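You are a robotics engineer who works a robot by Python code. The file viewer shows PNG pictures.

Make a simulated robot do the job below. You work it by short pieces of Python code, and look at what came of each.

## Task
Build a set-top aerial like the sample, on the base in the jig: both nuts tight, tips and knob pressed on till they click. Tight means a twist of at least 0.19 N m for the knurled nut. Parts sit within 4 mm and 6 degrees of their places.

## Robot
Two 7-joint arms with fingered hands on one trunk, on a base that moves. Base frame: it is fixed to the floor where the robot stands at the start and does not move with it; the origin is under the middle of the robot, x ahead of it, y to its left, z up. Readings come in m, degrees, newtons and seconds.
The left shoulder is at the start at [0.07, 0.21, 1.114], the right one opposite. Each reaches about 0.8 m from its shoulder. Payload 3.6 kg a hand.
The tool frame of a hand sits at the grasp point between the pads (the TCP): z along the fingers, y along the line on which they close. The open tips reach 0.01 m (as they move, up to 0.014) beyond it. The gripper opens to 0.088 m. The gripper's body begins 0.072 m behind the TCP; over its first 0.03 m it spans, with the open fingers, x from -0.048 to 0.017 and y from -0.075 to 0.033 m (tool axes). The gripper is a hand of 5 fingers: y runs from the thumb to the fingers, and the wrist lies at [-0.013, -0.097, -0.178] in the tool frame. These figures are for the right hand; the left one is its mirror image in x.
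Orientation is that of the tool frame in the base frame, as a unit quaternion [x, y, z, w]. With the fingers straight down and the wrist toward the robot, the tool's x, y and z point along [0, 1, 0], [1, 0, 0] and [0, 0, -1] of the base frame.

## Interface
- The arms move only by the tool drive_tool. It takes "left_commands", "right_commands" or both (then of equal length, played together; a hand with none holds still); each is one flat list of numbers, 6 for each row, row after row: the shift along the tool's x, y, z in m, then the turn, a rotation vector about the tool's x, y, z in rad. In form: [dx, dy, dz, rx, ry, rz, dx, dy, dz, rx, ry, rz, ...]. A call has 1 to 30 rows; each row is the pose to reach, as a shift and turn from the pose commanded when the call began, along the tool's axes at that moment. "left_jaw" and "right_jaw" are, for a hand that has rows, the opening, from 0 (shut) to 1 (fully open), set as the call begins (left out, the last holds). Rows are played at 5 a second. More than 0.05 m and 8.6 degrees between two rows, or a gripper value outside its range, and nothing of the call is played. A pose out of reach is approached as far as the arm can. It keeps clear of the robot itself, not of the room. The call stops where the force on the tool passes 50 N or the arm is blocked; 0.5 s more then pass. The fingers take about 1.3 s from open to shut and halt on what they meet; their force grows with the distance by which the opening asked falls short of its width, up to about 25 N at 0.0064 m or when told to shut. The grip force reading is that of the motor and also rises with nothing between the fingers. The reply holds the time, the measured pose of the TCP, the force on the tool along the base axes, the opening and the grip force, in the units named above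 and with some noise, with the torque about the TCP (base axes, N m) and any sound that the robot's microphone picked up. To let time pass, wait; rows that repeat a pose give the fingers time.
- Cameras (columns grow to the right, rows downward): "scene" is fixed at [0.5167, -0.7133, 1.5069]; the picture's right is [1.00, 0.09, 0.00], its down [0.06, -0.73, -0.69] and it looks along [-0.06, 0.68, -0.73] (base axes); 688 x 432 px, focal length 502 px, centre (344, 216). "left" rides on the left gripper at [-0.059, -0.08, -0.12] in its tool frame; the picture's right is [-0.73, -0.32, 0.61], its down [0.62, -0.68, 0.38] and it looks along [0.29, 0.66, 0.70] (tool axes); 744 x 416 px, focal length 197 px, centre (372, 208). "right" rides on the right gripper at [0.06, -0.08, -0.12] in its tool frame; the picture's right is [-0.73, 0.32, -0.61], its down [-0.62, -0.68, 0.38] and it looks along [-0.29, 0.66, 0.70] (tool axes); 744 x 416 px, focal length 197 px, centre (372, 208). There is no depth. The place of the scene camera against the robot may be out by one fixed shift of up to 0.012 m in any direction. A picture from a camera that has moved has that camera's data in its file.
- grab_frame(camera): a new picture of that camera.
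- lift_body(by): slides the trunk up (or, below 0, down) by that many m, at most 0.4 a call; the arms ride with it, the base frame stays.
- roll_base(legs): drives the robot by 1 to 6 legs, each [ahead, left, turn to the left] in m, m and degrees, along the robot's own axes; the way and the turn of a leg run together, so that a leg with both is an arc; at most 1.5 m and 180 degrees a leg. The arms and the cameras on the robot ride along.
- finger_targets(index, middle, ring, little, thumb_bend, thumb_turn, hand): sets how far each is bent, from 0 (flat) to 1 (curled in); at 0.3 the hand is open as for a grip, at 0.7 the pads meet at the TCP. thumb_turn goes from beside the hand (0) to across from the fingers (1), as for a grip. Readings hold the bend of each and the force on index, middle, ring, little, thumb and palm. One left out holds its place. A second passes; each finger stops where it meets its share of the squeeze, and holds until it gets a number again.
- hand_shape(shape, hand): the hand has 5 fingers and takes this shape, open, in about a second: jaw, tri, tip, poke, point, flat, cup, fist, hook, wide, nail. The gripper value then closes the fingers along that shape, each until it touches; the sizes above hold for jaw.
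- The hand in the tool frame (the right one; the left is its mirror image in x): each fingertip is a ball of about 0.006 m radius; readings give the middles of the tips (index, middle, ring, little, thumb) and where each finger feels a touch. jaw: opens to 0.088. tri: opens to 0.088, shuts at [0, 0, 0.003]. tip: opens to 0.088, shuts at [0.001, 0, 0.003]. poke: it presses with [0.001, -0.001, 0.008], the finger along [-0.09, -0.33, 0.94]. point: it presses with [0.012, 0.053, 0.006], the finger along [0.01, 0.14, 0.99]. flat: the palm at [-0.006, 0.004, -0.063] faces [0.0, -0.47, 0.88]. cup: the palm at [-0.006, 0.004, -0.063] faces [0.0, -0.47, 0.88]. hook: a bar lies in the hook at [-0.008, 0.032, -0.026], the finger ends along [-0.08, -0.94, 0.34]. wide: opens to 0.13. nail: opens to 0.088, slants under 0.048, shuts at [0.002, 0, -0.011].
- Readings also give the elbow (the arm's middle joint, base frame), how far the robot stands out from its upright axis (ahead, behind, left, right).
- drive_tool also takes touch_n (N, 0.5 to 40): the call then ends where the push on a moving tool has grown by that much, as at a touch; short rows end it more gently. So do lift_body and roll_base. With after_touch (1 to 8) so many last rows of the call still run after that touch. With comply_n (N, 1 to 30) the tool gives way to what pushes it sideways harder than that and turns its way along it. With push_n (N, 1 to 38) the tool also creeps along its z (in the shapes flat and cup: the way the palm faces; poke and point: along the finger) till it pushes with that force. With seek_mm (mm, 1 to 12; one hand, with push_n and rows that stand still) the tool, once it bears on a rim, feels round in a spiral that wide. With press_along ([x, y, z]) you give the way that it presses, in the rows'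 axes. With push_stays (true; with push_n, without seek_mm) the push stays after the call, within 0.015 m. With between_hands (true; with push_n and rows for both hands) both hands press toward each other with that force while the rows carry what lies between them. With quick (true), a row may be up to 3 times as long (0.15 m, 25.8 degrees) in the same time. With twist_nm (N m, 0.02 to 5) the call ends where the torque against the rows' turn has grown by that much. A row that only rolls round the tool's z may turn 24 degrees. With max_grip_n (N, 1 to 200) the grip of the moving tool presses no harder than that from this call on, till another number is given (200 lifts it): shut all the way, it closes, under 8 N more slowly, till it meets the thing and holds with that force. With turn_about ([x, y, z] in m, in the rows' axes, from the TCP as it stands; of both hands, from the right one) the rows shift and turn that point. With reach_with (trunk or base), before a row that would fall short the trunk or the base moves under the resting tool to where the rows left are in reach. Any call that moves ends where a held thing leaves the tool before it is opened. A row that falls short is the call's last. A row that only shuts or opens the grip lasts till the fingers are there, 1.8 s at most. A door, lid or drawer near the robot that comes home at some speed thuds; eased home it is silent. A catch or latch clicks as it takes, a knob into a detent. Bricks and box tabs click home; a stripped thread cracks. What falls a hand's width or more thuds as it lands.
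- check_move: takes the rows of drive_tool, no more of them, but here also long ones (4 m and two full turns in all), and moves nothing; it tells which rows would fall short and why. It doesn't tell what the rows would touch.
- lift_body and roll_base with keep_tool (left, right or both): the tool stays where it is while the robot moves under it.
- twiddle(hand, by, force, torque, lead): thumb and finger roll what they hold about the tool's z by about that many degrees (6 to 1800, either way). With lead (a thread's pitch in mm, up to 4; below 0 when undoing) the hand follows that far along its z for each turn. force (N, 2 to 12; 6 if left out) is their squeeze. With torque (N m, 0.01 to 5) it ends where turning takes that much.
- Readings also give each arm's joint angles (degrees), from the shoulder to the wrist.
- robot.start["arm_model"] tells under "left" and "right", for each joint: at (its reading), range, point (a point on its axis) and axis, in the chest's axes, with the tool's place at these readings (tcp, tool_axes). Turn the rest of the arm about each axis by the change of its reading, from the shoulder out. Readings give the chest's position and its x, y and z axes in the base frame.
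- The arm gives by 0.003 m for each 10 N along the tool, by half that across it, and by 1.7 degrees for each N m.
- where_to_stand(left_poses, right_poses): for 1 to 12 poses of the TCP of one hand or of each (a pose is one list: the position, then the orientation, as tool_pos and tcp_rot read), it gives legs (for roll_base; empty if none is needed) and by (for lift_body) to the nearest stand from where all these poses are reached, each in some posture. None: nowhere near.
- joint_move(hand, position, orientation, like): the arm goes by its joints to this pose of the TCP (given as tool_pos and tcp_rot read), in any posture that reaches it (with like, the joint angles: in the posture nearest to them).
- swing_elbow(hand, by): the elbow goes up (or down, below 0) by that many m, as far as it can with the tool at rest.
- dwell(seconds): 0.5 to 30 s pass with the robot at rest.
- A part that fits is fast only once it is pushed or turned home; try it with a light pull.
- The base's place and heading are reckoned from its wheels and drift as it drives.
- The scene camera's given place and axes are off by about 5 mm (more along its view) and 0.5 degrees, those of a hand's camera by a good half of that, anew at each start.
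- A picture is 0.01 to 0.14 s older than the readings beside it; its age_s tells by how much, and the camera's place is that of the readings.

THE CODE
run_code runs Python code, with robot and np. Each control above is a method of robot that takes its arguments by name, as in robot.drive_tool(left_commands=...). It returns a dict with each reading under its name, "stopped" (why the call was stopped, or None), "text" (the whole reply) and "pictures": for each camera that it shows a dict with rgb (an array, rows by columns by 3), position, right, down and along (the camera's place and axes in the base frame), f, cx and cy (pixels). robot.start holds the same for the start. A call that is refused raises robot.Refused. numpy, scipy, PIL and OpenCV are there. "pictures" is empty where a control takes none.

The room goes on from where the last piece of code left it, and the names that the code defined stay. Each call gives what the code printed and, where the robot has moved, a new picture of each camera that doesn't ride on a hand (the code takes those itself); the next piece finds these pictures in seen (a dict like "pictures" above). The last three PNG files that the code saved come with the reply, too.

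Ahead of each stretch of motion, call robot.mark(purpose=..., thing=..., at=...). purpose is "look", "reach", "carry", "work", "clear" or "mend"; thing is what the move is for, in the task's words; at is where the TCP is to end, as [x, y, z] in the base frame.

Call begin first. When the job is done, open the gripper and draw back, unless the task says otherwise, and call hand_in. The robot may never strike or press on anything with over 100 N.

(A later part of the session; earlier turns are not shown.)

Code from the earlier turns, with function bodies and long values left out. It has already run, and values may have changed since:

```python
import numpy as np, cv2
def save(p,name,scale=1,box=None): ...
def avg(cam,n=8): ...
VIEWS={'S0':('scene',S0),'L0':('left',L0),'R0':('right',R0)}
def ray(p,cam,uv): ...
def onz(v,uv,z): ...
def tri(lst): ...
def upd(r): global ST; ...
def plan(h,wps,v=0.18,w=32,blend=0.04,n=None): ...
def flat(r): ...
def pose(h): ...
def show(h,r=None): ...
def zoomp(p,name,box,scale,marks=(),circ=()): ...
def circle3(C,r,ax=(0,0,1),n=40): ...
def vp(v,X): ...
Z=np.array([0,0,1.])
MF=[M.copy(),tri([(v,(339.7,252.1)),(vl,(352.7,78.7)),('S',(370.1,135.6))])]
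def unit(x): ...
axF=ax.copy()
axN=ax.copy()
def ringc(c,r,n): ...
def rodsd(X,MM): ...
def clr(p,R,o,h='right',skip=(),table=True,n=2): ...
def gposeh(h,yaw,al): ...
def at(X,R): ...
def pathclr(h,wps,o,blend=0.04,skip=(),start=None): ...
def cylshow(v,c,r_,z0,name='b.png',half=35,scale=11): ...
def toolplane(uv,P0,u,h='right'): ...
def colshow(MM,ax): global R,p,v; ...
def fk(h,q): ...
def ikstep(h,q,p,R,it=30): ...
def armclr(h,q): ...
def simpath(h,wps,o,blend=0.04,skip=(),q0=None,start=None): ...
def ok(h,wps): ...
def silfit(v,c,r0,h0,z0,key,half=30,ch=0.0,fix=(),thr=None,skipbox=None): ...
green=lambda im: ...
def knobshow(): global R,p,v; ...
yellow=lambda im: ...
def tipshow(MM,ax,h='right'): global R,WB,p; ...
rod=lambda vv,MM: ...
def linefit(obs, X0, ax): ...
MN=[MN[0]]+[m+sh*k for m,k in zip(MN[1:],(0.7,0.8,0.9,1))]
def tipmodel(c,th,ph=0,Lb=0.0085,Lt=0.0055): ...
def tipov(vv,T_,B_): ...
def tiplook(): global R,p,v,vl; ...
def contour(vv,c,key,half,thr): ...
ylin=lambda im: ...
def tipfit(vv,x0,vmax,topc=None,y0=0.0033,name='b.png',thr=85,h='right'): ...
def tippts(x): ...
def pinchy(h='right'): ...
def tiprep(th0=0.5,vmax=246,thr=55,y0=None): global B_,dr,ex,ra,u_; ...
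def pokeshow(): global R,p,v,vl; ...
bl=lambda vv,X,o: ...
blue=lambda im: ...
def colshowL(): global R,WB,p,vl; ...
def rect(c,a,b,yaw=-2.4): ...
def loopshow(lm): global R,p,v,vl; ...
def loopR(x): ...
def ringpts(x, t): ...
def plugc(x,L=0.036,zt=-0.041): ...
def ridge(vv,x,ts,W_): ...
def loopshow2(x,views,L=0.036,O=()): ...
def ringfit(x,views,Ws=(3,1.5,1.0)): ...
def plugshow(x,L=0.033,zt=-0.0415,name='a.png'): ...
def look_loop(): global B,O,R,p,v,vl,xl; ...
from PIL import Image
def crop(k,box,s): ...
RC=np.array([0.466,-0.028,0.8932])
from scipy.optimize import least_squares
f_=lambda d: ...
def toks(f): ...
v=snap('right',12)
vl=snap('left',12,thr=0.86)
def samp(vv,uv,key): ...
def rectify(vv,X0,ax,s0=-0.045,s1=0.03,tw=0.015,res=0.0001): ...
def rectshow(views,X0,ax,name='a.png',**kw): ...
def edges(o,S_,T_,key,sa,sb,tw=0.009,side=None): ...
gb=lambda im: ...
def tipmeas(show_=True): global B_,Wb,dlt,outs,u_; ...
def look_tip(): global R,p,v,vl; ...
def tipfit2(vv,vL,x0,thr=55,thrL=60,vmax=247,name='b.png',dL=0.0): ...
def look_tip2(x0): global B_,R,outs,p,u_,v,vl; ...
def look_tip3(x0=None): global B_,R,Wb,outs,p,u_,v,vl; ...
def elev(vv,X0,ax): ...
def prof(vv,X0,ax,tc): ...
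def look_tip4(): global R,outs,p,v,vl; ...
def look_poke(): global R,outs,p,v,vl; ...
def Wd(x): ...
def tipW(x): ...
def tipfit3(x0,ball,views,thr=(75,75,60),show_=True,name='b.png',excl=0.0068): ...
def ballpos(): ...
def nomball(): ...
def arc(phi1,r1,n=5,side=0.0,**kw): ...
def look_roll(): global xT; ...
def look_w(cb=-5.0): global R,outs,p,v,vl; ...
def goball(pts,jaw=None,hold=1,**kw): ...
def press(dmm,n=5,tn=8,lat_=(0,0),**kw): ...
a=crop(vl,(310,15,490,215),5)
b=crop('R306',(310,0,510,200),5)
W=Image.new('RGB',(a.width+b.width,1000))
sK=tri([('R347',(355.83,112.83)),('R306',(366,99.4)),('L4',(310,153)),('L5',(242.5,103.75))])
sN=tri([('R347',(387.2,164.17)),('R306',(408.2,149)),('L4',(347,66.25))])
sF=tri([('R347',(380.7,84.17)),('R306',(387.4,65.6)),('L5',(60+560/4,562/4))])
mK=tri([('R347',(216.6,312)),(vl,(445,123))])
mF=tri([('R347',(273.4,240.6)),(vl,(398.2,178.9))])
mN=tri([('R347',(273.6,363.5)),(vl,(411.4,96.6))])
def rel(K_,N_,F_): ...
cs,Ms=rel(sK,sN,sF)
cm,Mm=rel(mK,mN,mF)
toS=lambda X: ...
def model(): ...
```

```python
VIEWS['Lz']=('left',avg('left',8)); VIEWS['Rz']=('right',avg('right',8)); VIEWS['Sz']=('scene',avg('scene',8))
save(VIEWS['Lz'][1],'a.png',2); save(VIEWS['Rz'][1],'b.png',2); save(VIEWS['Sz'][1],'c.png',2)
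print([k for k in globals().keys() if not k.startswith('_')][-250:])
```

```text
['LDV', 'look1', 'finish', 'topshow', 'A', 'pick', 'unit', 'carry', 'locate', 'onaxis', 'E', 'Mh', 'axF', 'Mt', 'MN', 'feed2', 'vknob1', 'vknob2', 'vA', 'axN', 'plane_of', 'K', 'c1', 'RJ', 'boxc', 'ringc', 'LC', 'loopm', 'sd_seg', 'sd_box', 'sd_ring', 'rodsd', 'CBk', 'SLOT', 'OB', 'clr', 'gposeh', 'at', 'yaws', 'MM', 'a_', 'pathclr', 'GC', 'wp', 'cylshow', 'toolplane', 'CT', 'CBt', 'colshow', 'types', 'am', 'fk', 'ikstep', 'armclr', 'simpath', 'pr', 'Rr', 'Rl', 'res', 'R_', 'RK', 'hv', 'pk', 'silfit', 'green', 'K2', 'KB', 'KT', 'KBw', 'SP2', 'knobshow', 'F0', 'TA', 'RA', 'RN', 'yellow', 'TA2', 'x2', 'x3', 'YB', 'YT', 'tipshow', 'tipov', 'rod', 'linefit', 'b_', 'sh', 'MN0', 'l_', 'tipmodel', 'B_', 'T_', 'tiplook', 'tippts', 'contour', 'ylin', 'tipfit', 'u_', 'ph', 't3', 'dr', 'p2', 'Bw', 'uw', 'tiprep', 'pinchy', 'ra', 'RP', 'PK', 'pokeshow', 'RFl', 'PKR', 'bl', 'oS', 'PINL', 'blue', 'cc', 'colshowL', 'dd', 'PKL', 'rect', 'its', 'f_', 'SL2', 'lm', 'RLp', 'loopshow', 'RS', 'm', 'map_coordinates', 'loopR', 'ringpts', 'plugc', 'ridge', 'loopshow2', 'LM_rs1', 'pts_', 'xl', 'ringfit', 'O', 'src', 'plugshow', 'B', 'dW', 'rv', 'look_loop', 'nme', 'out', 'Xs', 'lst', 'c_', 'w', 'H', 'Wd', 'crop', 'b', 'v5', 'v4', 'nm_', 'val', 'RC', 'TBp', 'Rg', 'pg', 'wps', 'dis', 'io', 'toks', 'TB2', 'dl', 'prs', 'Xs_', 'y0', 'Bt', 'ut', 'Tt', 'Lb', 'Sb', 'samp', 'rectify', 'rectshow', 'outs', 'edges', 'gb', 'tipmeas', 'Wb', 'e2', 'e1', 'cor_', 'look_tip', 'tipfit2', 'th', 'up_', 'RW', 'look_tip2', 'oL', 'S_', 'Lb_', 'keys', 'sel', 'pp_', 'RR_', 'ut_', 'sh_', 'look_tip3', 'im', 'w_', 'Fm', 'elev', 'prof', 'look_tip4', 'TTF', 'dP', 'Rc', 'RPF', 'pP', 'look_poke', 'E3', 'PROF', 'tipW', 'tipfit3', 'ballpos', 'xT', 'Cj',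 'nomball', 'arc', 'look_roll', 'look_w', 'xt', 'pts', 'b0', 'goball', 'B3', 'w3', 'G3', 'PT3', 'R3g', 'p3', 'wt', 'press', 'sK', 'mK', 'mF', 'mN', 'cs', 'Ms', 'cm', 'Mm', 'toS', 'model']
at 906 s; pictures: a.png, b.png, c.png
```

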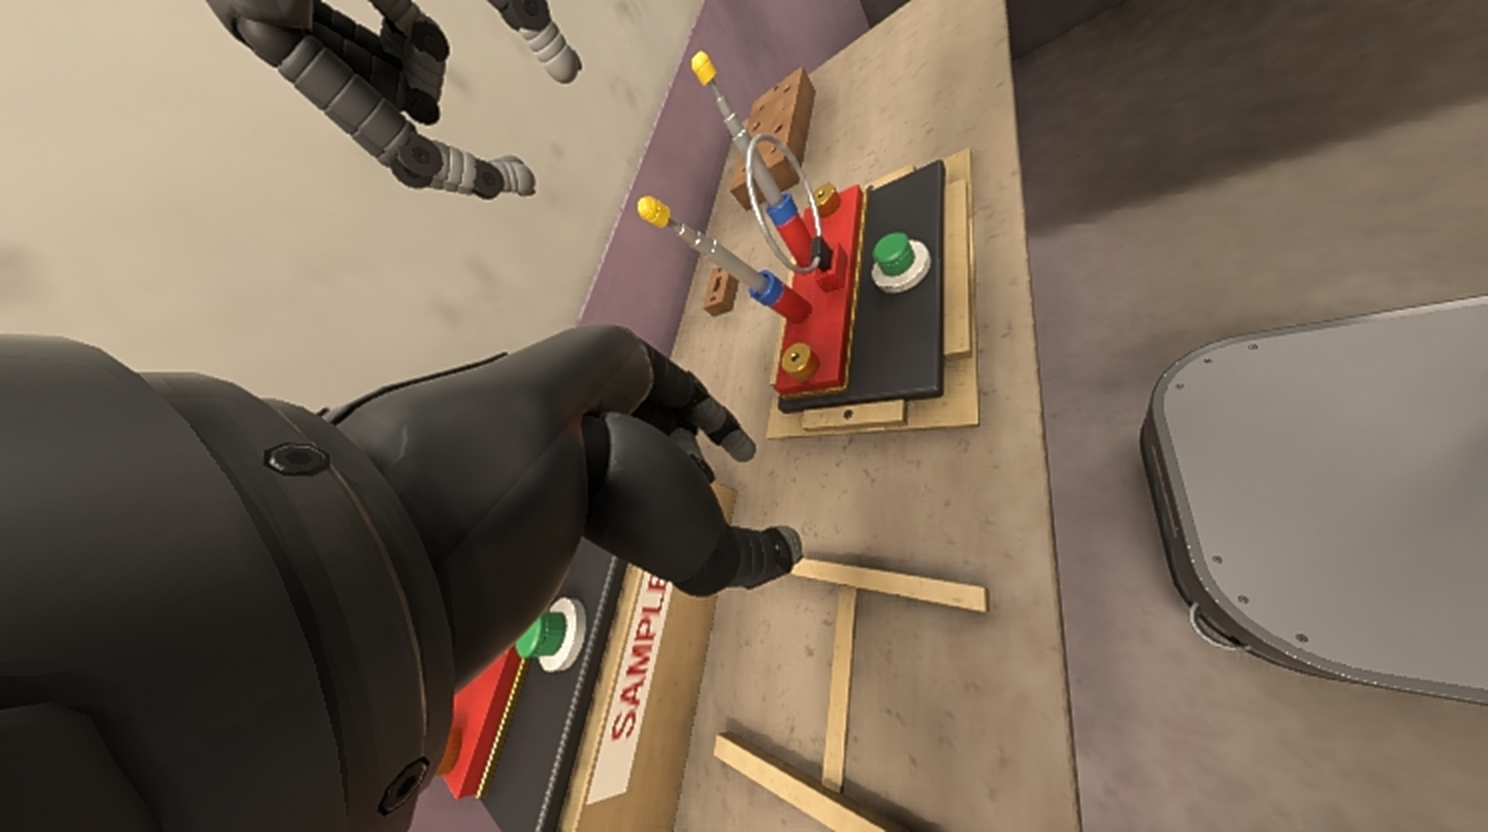

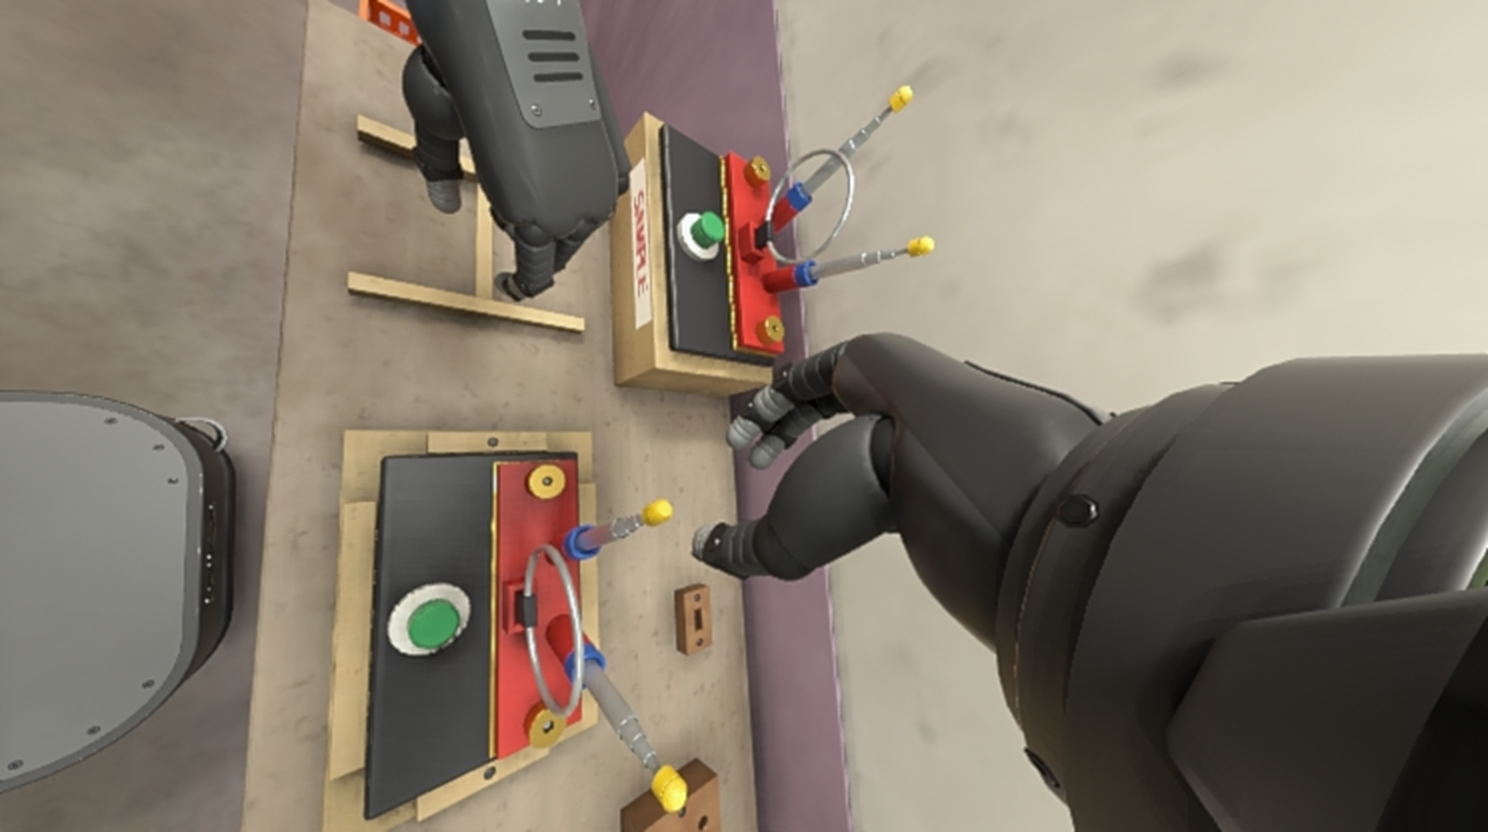

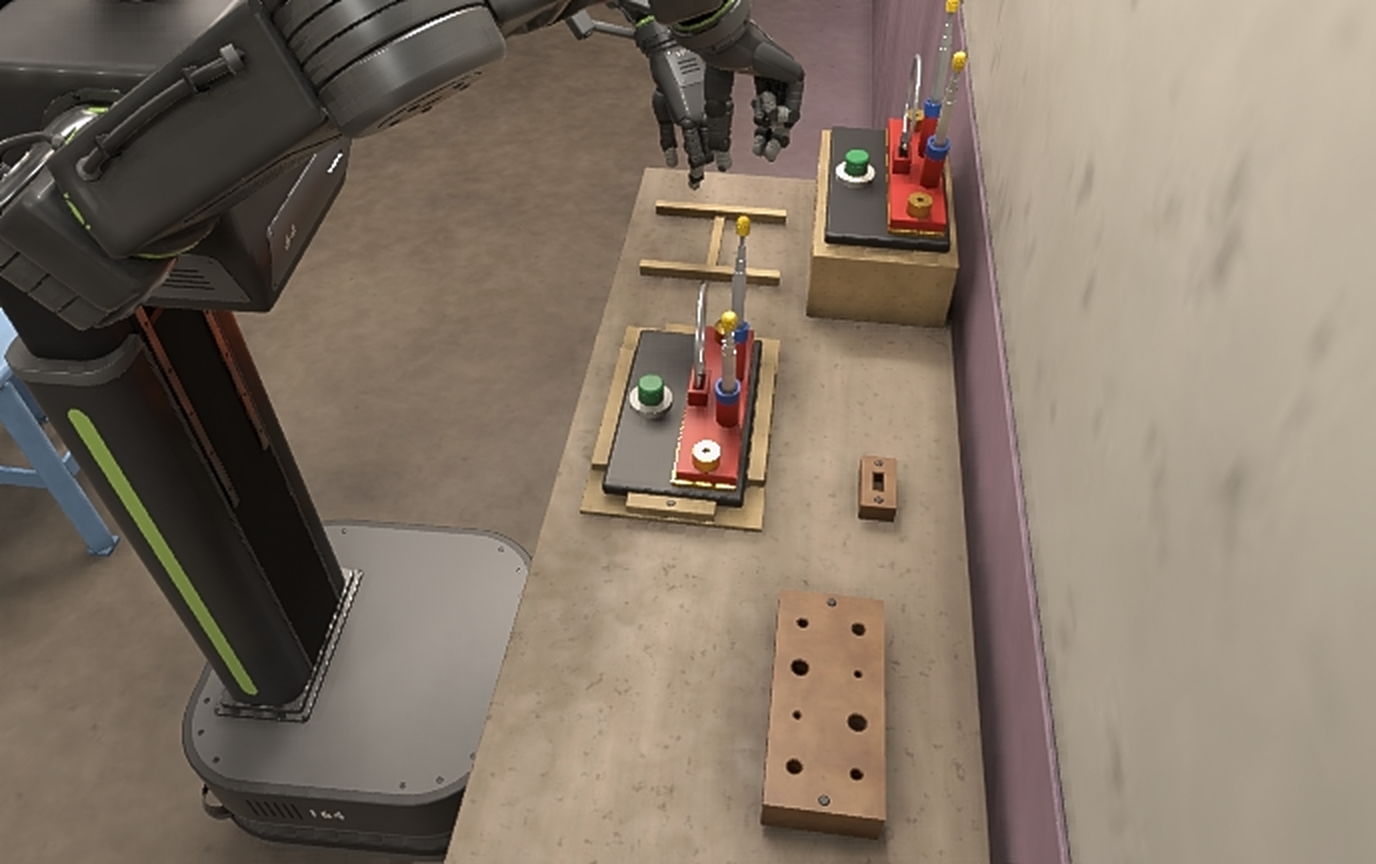

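```python
def mont(ims,name):
    W=sum(i.width for i in ims); H=max(i.height for i in ims); o=Image.new('RGB',(W,H)); x=0
    for i in ims: o.paste(i,(x,0)); x+=i.width
    o.save(name)
mont([crop('Sz',(305,178,345,218),18),crop('Sz',(408,63,448,103),18)],'a.png')
mont([crop('Lz',(425,105,475,155),14),crop('Lz',(250,292,300,342),14)],'b.png')
mont([crop('Rz',(188,285,243,340),13),crop('Rz',(330,98,370,138),18)],'c.png')
print(sK,mK)
```

```text
[0.6113 0.2648 0.9066] [ 0.4182 -0.0237  0.8295]
at 906 s; pictures: a.png, b.png, c.png
```

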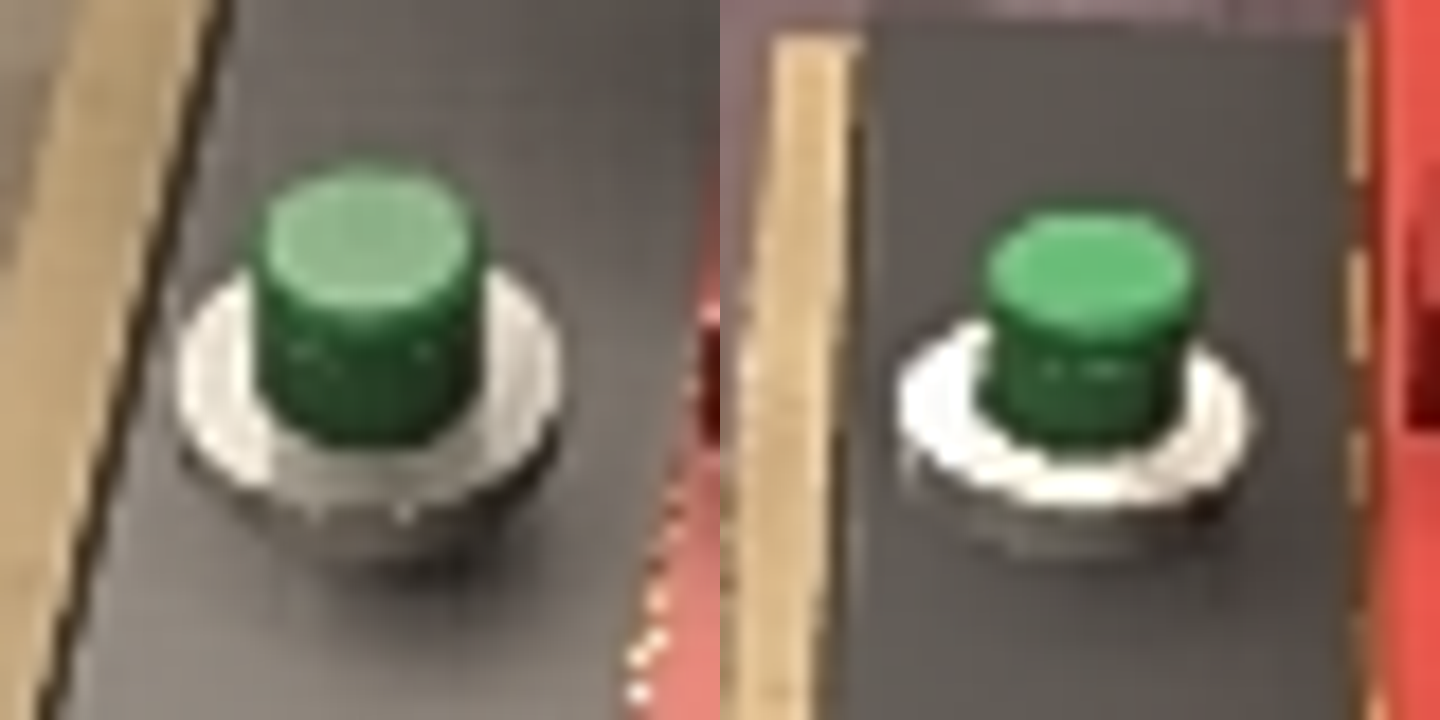

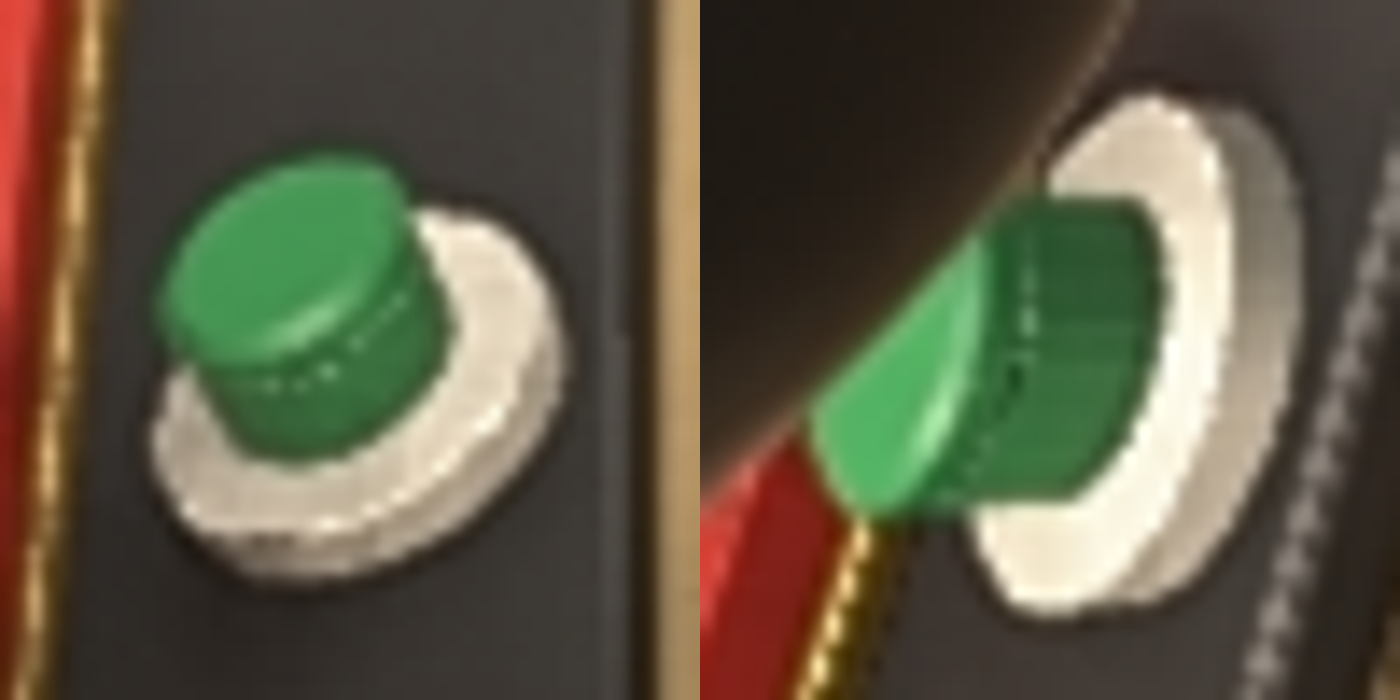

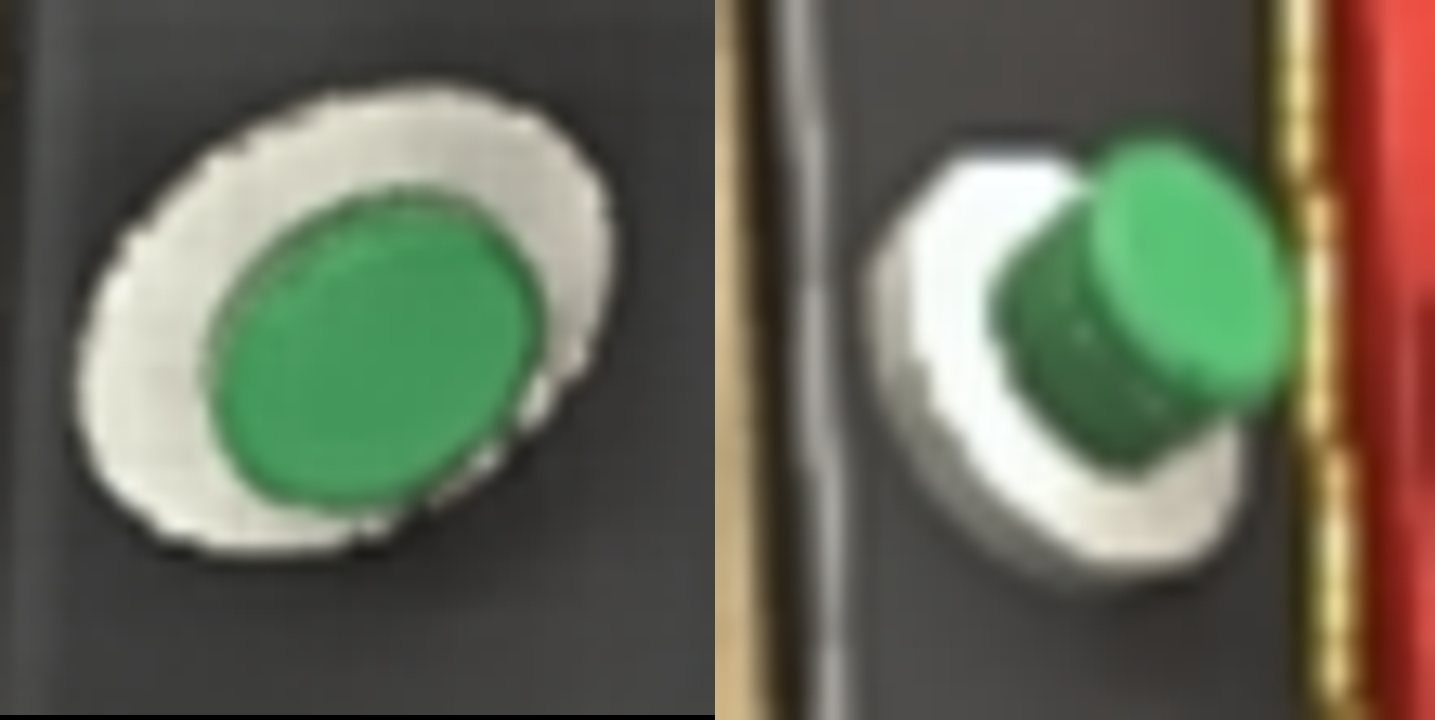

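```python
def P_(pts,box,s,xo=0): return np.array([[(x-xo)/s+box[0],y/s+box[1]] for x,y in pts])
def circfit(v,uv,z,r=None):
    X=np.array([onz(v,u,z) for u in uv])[:,:2]
    f=lambda x:np.linalg.norm(X-x[:2],axis=1)-(x[2] if r is None else r)
    s=least_squares(f,[*X.mean(0),0.02],x_scale=1e-3); return s.x, np.sqrt(np.mean(s.fun**2))
def gapfit(v,dial,kb,zd,rk=None):
    c,e=circfit(v,dial,zd)
    out=[]
    for g in np.arange(-0.002,0.0051,0.001):
        X=np.array([onz(v,u,zd+g) for u in kb])[:,:2]; d=np.linalg.norm(X-c[:2],axis=1)
        out.append((round(g*1e3),round(d.mean()*1e3,2),round(d.std()*1e3,2)))
    print(v,'dial',np.round(c,4),round(e*1e3,2),out)
sd=P_([(1050,165),(1100,118),(1150,95),(1200,120),(1228,180),(1235,280),(1222,400),(1180,510),(1120,595),(1055,615),(1000,590),(972,520)],(250,292),14,700)
sk=P_([(1140,200),(1168,260),(1168,330),(1140,420),(1100,480),(1075,500)],(250,292),14,700)
md=P_([(420,208),(490,215),(540,265),(555,320),(520,400),(450,465),(360,515),(270,535),(190,510),(152,440),(170,375)],(425,105),14)
mk=P_([(455,320),(440,375),(400,420),(350,452),(295,465),(245,450)],(425,105),14)
gapfit('Lz',sd,sk,0.9066-0.018); gapfit('Lz',md,mk,0.8295-0.020)
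sd=P_([(985,322),(925,352),(898,400),(925,455),(1000,492),(1080,508),(1160,498),(1225,462),(1250,415),(1228,370),(1192,345)],(408,63),18,720)
sk=P_([(975,395),(1010,438),(1075,458),(1140,447),(1182,410)],(408,63),18,720)
md=P_([(248,272),(195,310),(177,375),(200,445),(270,490),(370,510),(470,490),(540,440),(563,370),(540,305),(490,268)],(305,178),18)
mk=P_([(255,385),(295,432),(370,452),(440,435),(485,385)],(305,178),18)
gapfit('Sz',sd,sk,0.9066-0.018); gapfit('Sz',md,mk,0.8295-0.020)
# knob top centres
def topc(v,uvc,dial,zd):
    c,e=circfit(v,dial,zd); cam,p=VIEWS[v]; o,d=ray(p,cam,uvc); t=((c[:2]-o[:2])@d[:2])/(d[:2]@d[:2]); X=o+t*d; print(v,'top over dial',round((X[2]-zd)*1e3,1),'lat',np.round((X[:2]-c[:2])*1e3,1),'r',round(c[2]*1e3,1))
topc('Sz',P_([(1090,270)],(408,63),18,720)[0],sd,0.8886); topc('Sz',P_([(368,238)],(305,178),18)[0],md,0.8095)
```

```text
Lz dial [0.6099 0.2654 0.0215] 0.45 [(-2, np.float64(10.07), np.float64(1.92)), (-1, np.float64(10.69), np.float64(1.2)), (0, np.float64(11.48), np.float64(0.58)), (1, np.float64(12.42), np.float64(0.27)), (2, np.float64(13.48), np.float64(0.58)), (3, np.float64(14.66), np.float64(0.95)), (4, np.float64(15.92), np.float64(1.27)), (5, np.float64(17.26), np.float64(1.53))]
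Lz dial [ 0.4178 -0.0241  0.0212] 0.33 [(-2, np.float64(10.68), np.float64(1.05)), (-1, np.float64(11.22), np.float64(0.71)), (0, np.float64(11.82), np.float64(0.47)), (1, np.float64(12.46), np.float64(0.41)), (2, np.float64(13.14), np.float64(0.55)), (3, np.float64(13.86), np.float64(0.75)), (4, np.float64(14.61), np.float64(0.95)), (5, np.float64(15.39), np.float64(1.13))]
Sz dial [0.6142 0.2633 0.0213] 0.32 [(-2, np.float64(10.5), np.float64(2.49)), (-1, np.float64(10.96), np.float64(1.69)), (0, np.float64(11.57), np.float64(0.95)), (1, np.float64(12.3), np.float64(0.41)), (2, np.float64(13.16), np.float64(0.57)), (3, np.float64(14.12), np.float64(1.05)), (4, np.float64(15.18), np.float64(1.51)), (5, np.float64(16.32), np.float64(1.9))]
Sz dial [ 0.4197 -0.027   0.0208] 0.27 [(-2, np.float64(11.26), np.float64(0.96)), (-1, np.float64(11.75), np.float64(0.58)), (0, np.float64(12.27), np.float64(0.24)), (1, np.float64(12.85), np.float64(0.2)), (2, np.float64(13.47), np.float64(0.47)), (3, np.float64(14.12), np.float64(0.74)), (4, np.float64(14.81), np.float64(0.99)), (5, np.float64(15.53), np.float64(1.22))]
Sz top over dial 19.1 lat [-0.3  0. ] r 21.3
Sz top over dial 20.1 lat [0.3 0. ] r 20.8
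at 906 s; pictures: none, as the robot has not moved
```

```python
pR,RR0=pose('right'); pL,RL0=pose('left')
wR=[(np.array([0.46,0.0,1.075]),RR0),(np.array([0.39,-0.13,1.09]),RR0)]
wL=[(np.array([0.38,0.22,1.02]),RL0)]
simpath('right',wR,0.088); simpath('left',wL,0.088)
rr=plan('right',wR,0.18,32,0.04,None); rl=plan('left',wL,0.18,32,0.04,len(rr)); print(len(rr),len(rl))
print(robot.check_move(right_commands=flat(rr),left_commands=flat(rl))['text'][:800])
```

```text
[(68.0, 'rodF', 'idx', 20), (98.0, 'ring', 'th', 0), (105.0, 'tipN', 'idx', 330), (112.0, 'rodN', 'idx', 330), (116.0, 'tipN', 'th', 30), (122.0, 'ring', 'idx', 260)]
q [ 143.   51. -112.  129.  106.  -67.   25.] elbow [ 0.207 -0.429  1.274]
[(107.0, 'rodF', 'idx', 0), (116.0, 'nutF', 'idx', 0), (117.0, 'sbase', 'idx', 0), (129.0, 'ring', 'idx', 30), (176.0, 'knob', 'idx', 150), (202, 'sbase', 'w2', 0)]
q [ 132.   81. -114.  132.  109.  -62.   -5.] elbow [0.133 0.512 1.147]
9 9
every row is in reach
left fingertips at the last pose, as now bent (base frame): [[0.391, 0.2, 1.017], [0.383, 0.225, 1.06], [0.392, 0.235, 1.067], [0.4, 0.24, 1.072], [0.365, 0.237, 1.018]]
right fingertips at the last pose, as now bent (base frame): [[0.403, -0.11, 1.082], [0.413, -0.12, 1.084], [0.401, -0.137, 1.14], [0.407, -0.143, 1.147], [0.375, -0.149, 1.09]]
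at 906 s; pictures: scene
```

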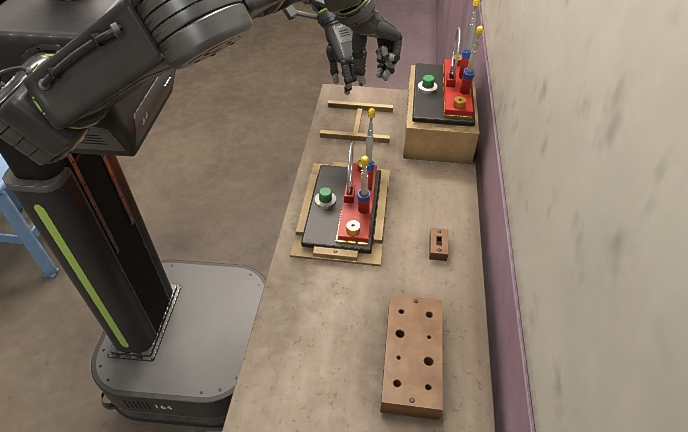

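```python
robot.mark(purpose='clear',thing='finished aerial',at=[0.39,-0.13,1.09])
r=upd(robot.drive_tool(right_commands=flat(rr),left_commands=flat(rl),right_jaw=1.0,left_jaw=1.0))
show('right',r); show('left',r)
VIEWS['Ly']=('left',avg('left',6)); VIEWS['Ry']=('right',avg('right',6)); VIEWS['Sy']=('scene',avg('scene',6))
save(VIEWS['Ly'][1],'a.png',2); save(VIEWS['Ry'][1],'b.png',2); save(VIEWS['Sy'][1],'c.png',4,(270,0,520,290))
```

```text
right t 908.6 p [ 0.3931 -0.1321  1.0895] rd-p [-1.   2.  -0.3] yaw,rx,ry [ 47.   -14.63  -2.17] F [0.1, -0.5, -0.9] T [-0.02, -0.03, 0.02] open 0.0824 grip 0.0 [0.0, 0.0, 0.0, 0.1, 0.1, 0.0] q [143.0, 50.8, -111.7, 128.6, 105.8, -66.8, 25.2]
  > left joints allow a turn about the tool's z of: [80.0, -30.0]
  > right joints allow a turn about the tool's z of: [120.0, -80.0]
left t 908.6 p [0.3781 0.2176 1.0196] rd-p [ 0.2  2.4 -0.2] yaw,rx,ry [-55.1    0.06   0.05] F [0.0, -0.1, 0.0] T [0.03, 0.0, 0.0] open 0.0839 grip 0.0 [0.0, 0.1, 0.1, 0.0, 0.0, 0.0] q [131.3, 82.0, -113.6, 132.8, 108.6, -62.0, -4.6]
  > left joints allow a turn about the tool's z of: [80.0, -30.0]
  > right joints allow a turn about the tool's z of: [120.0, -80.0]
at 909 s; pictures: scene, a.png, b.png, c.png
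```

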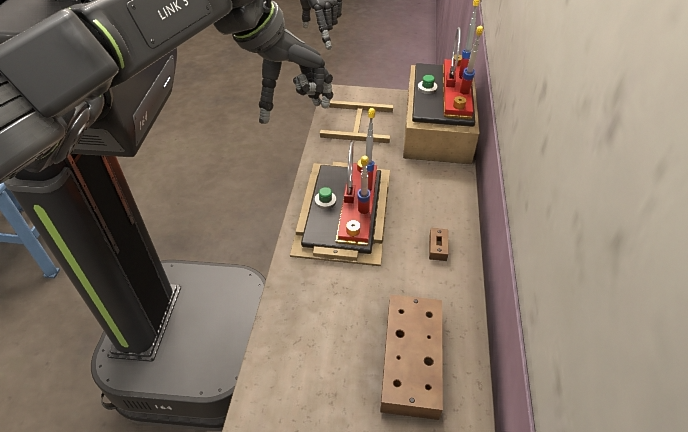

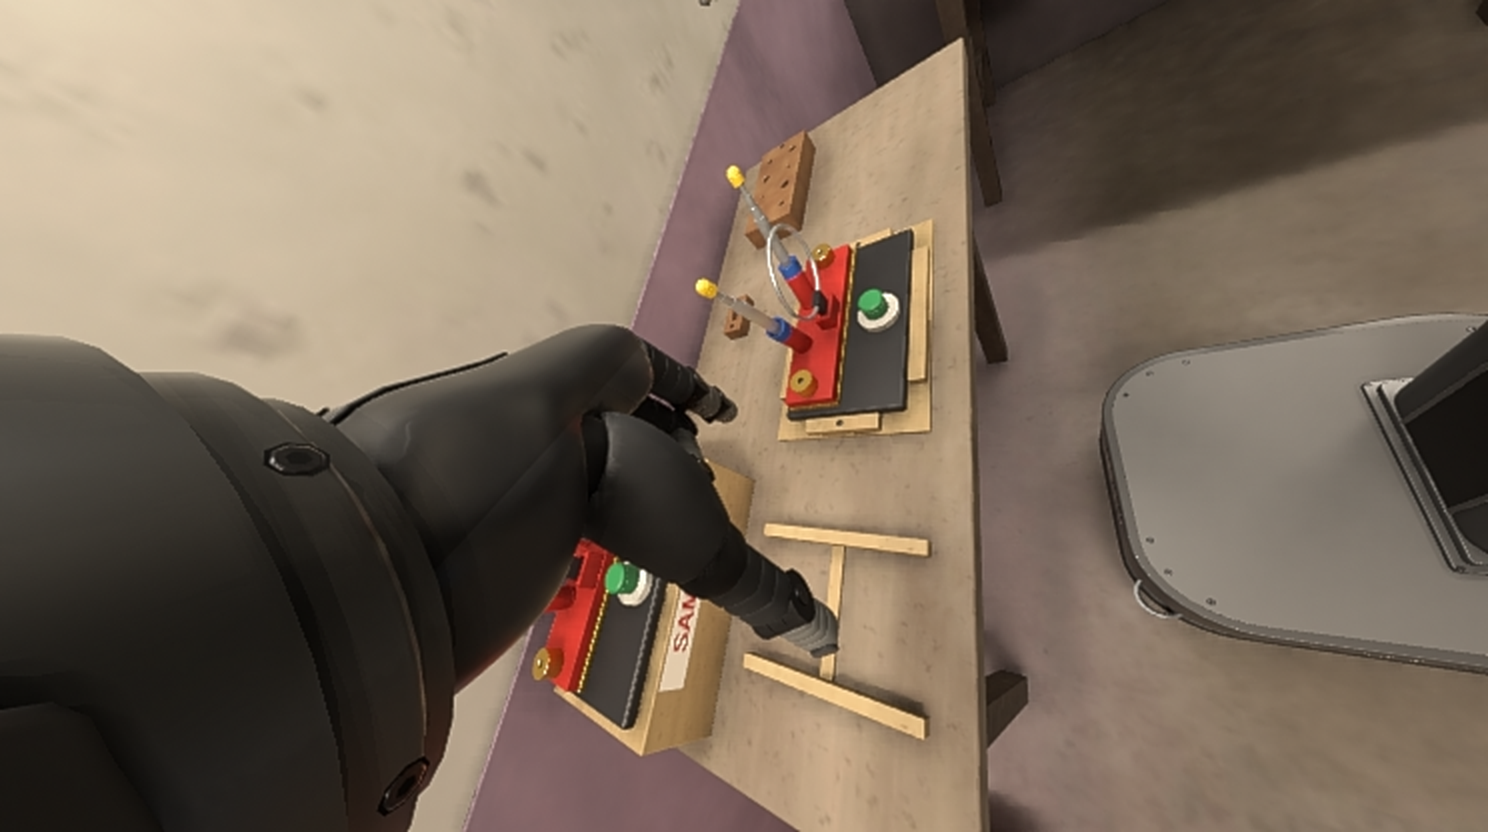

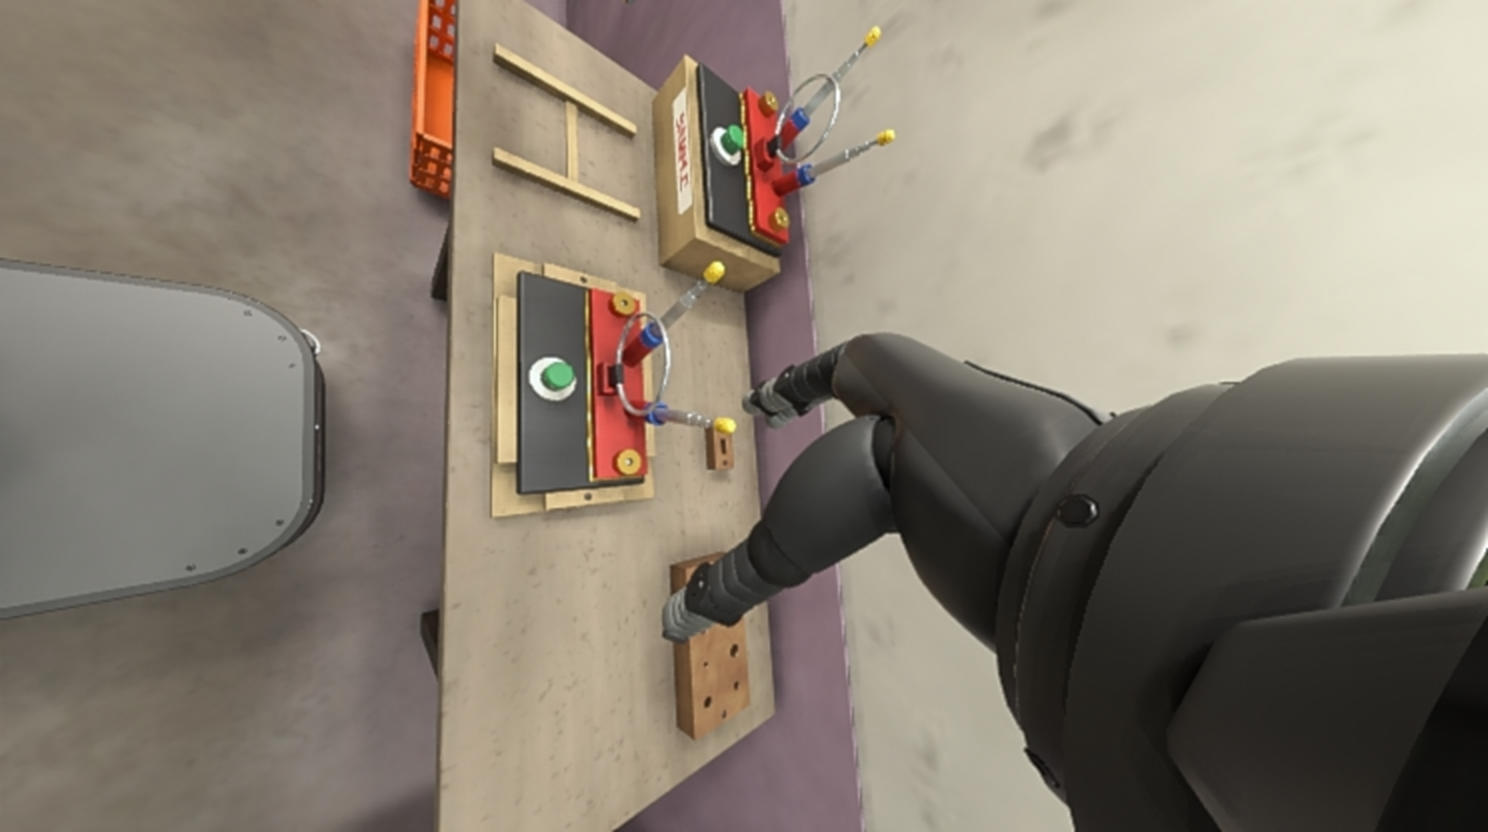

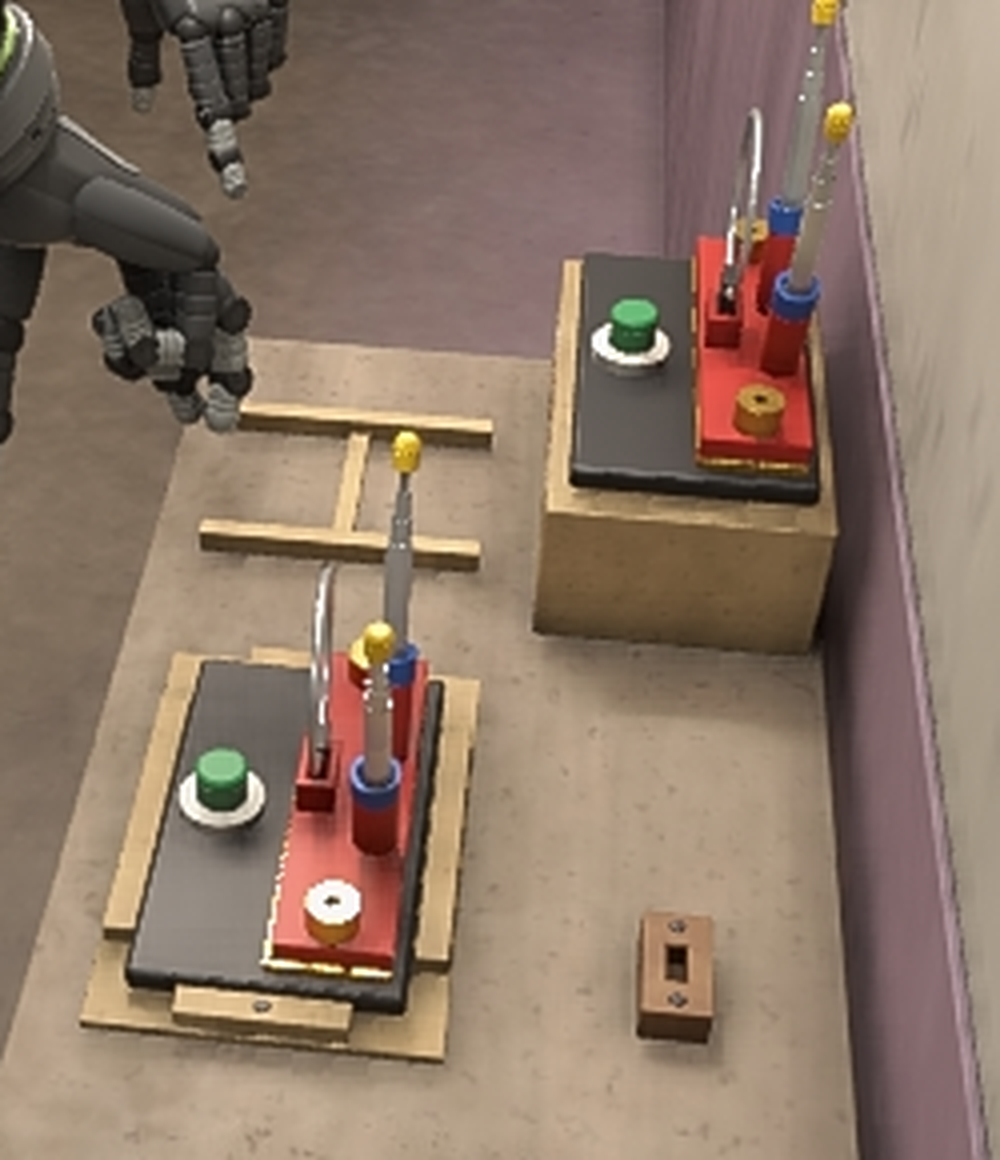

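Request:
hand_in()

```text
Handed in.
```

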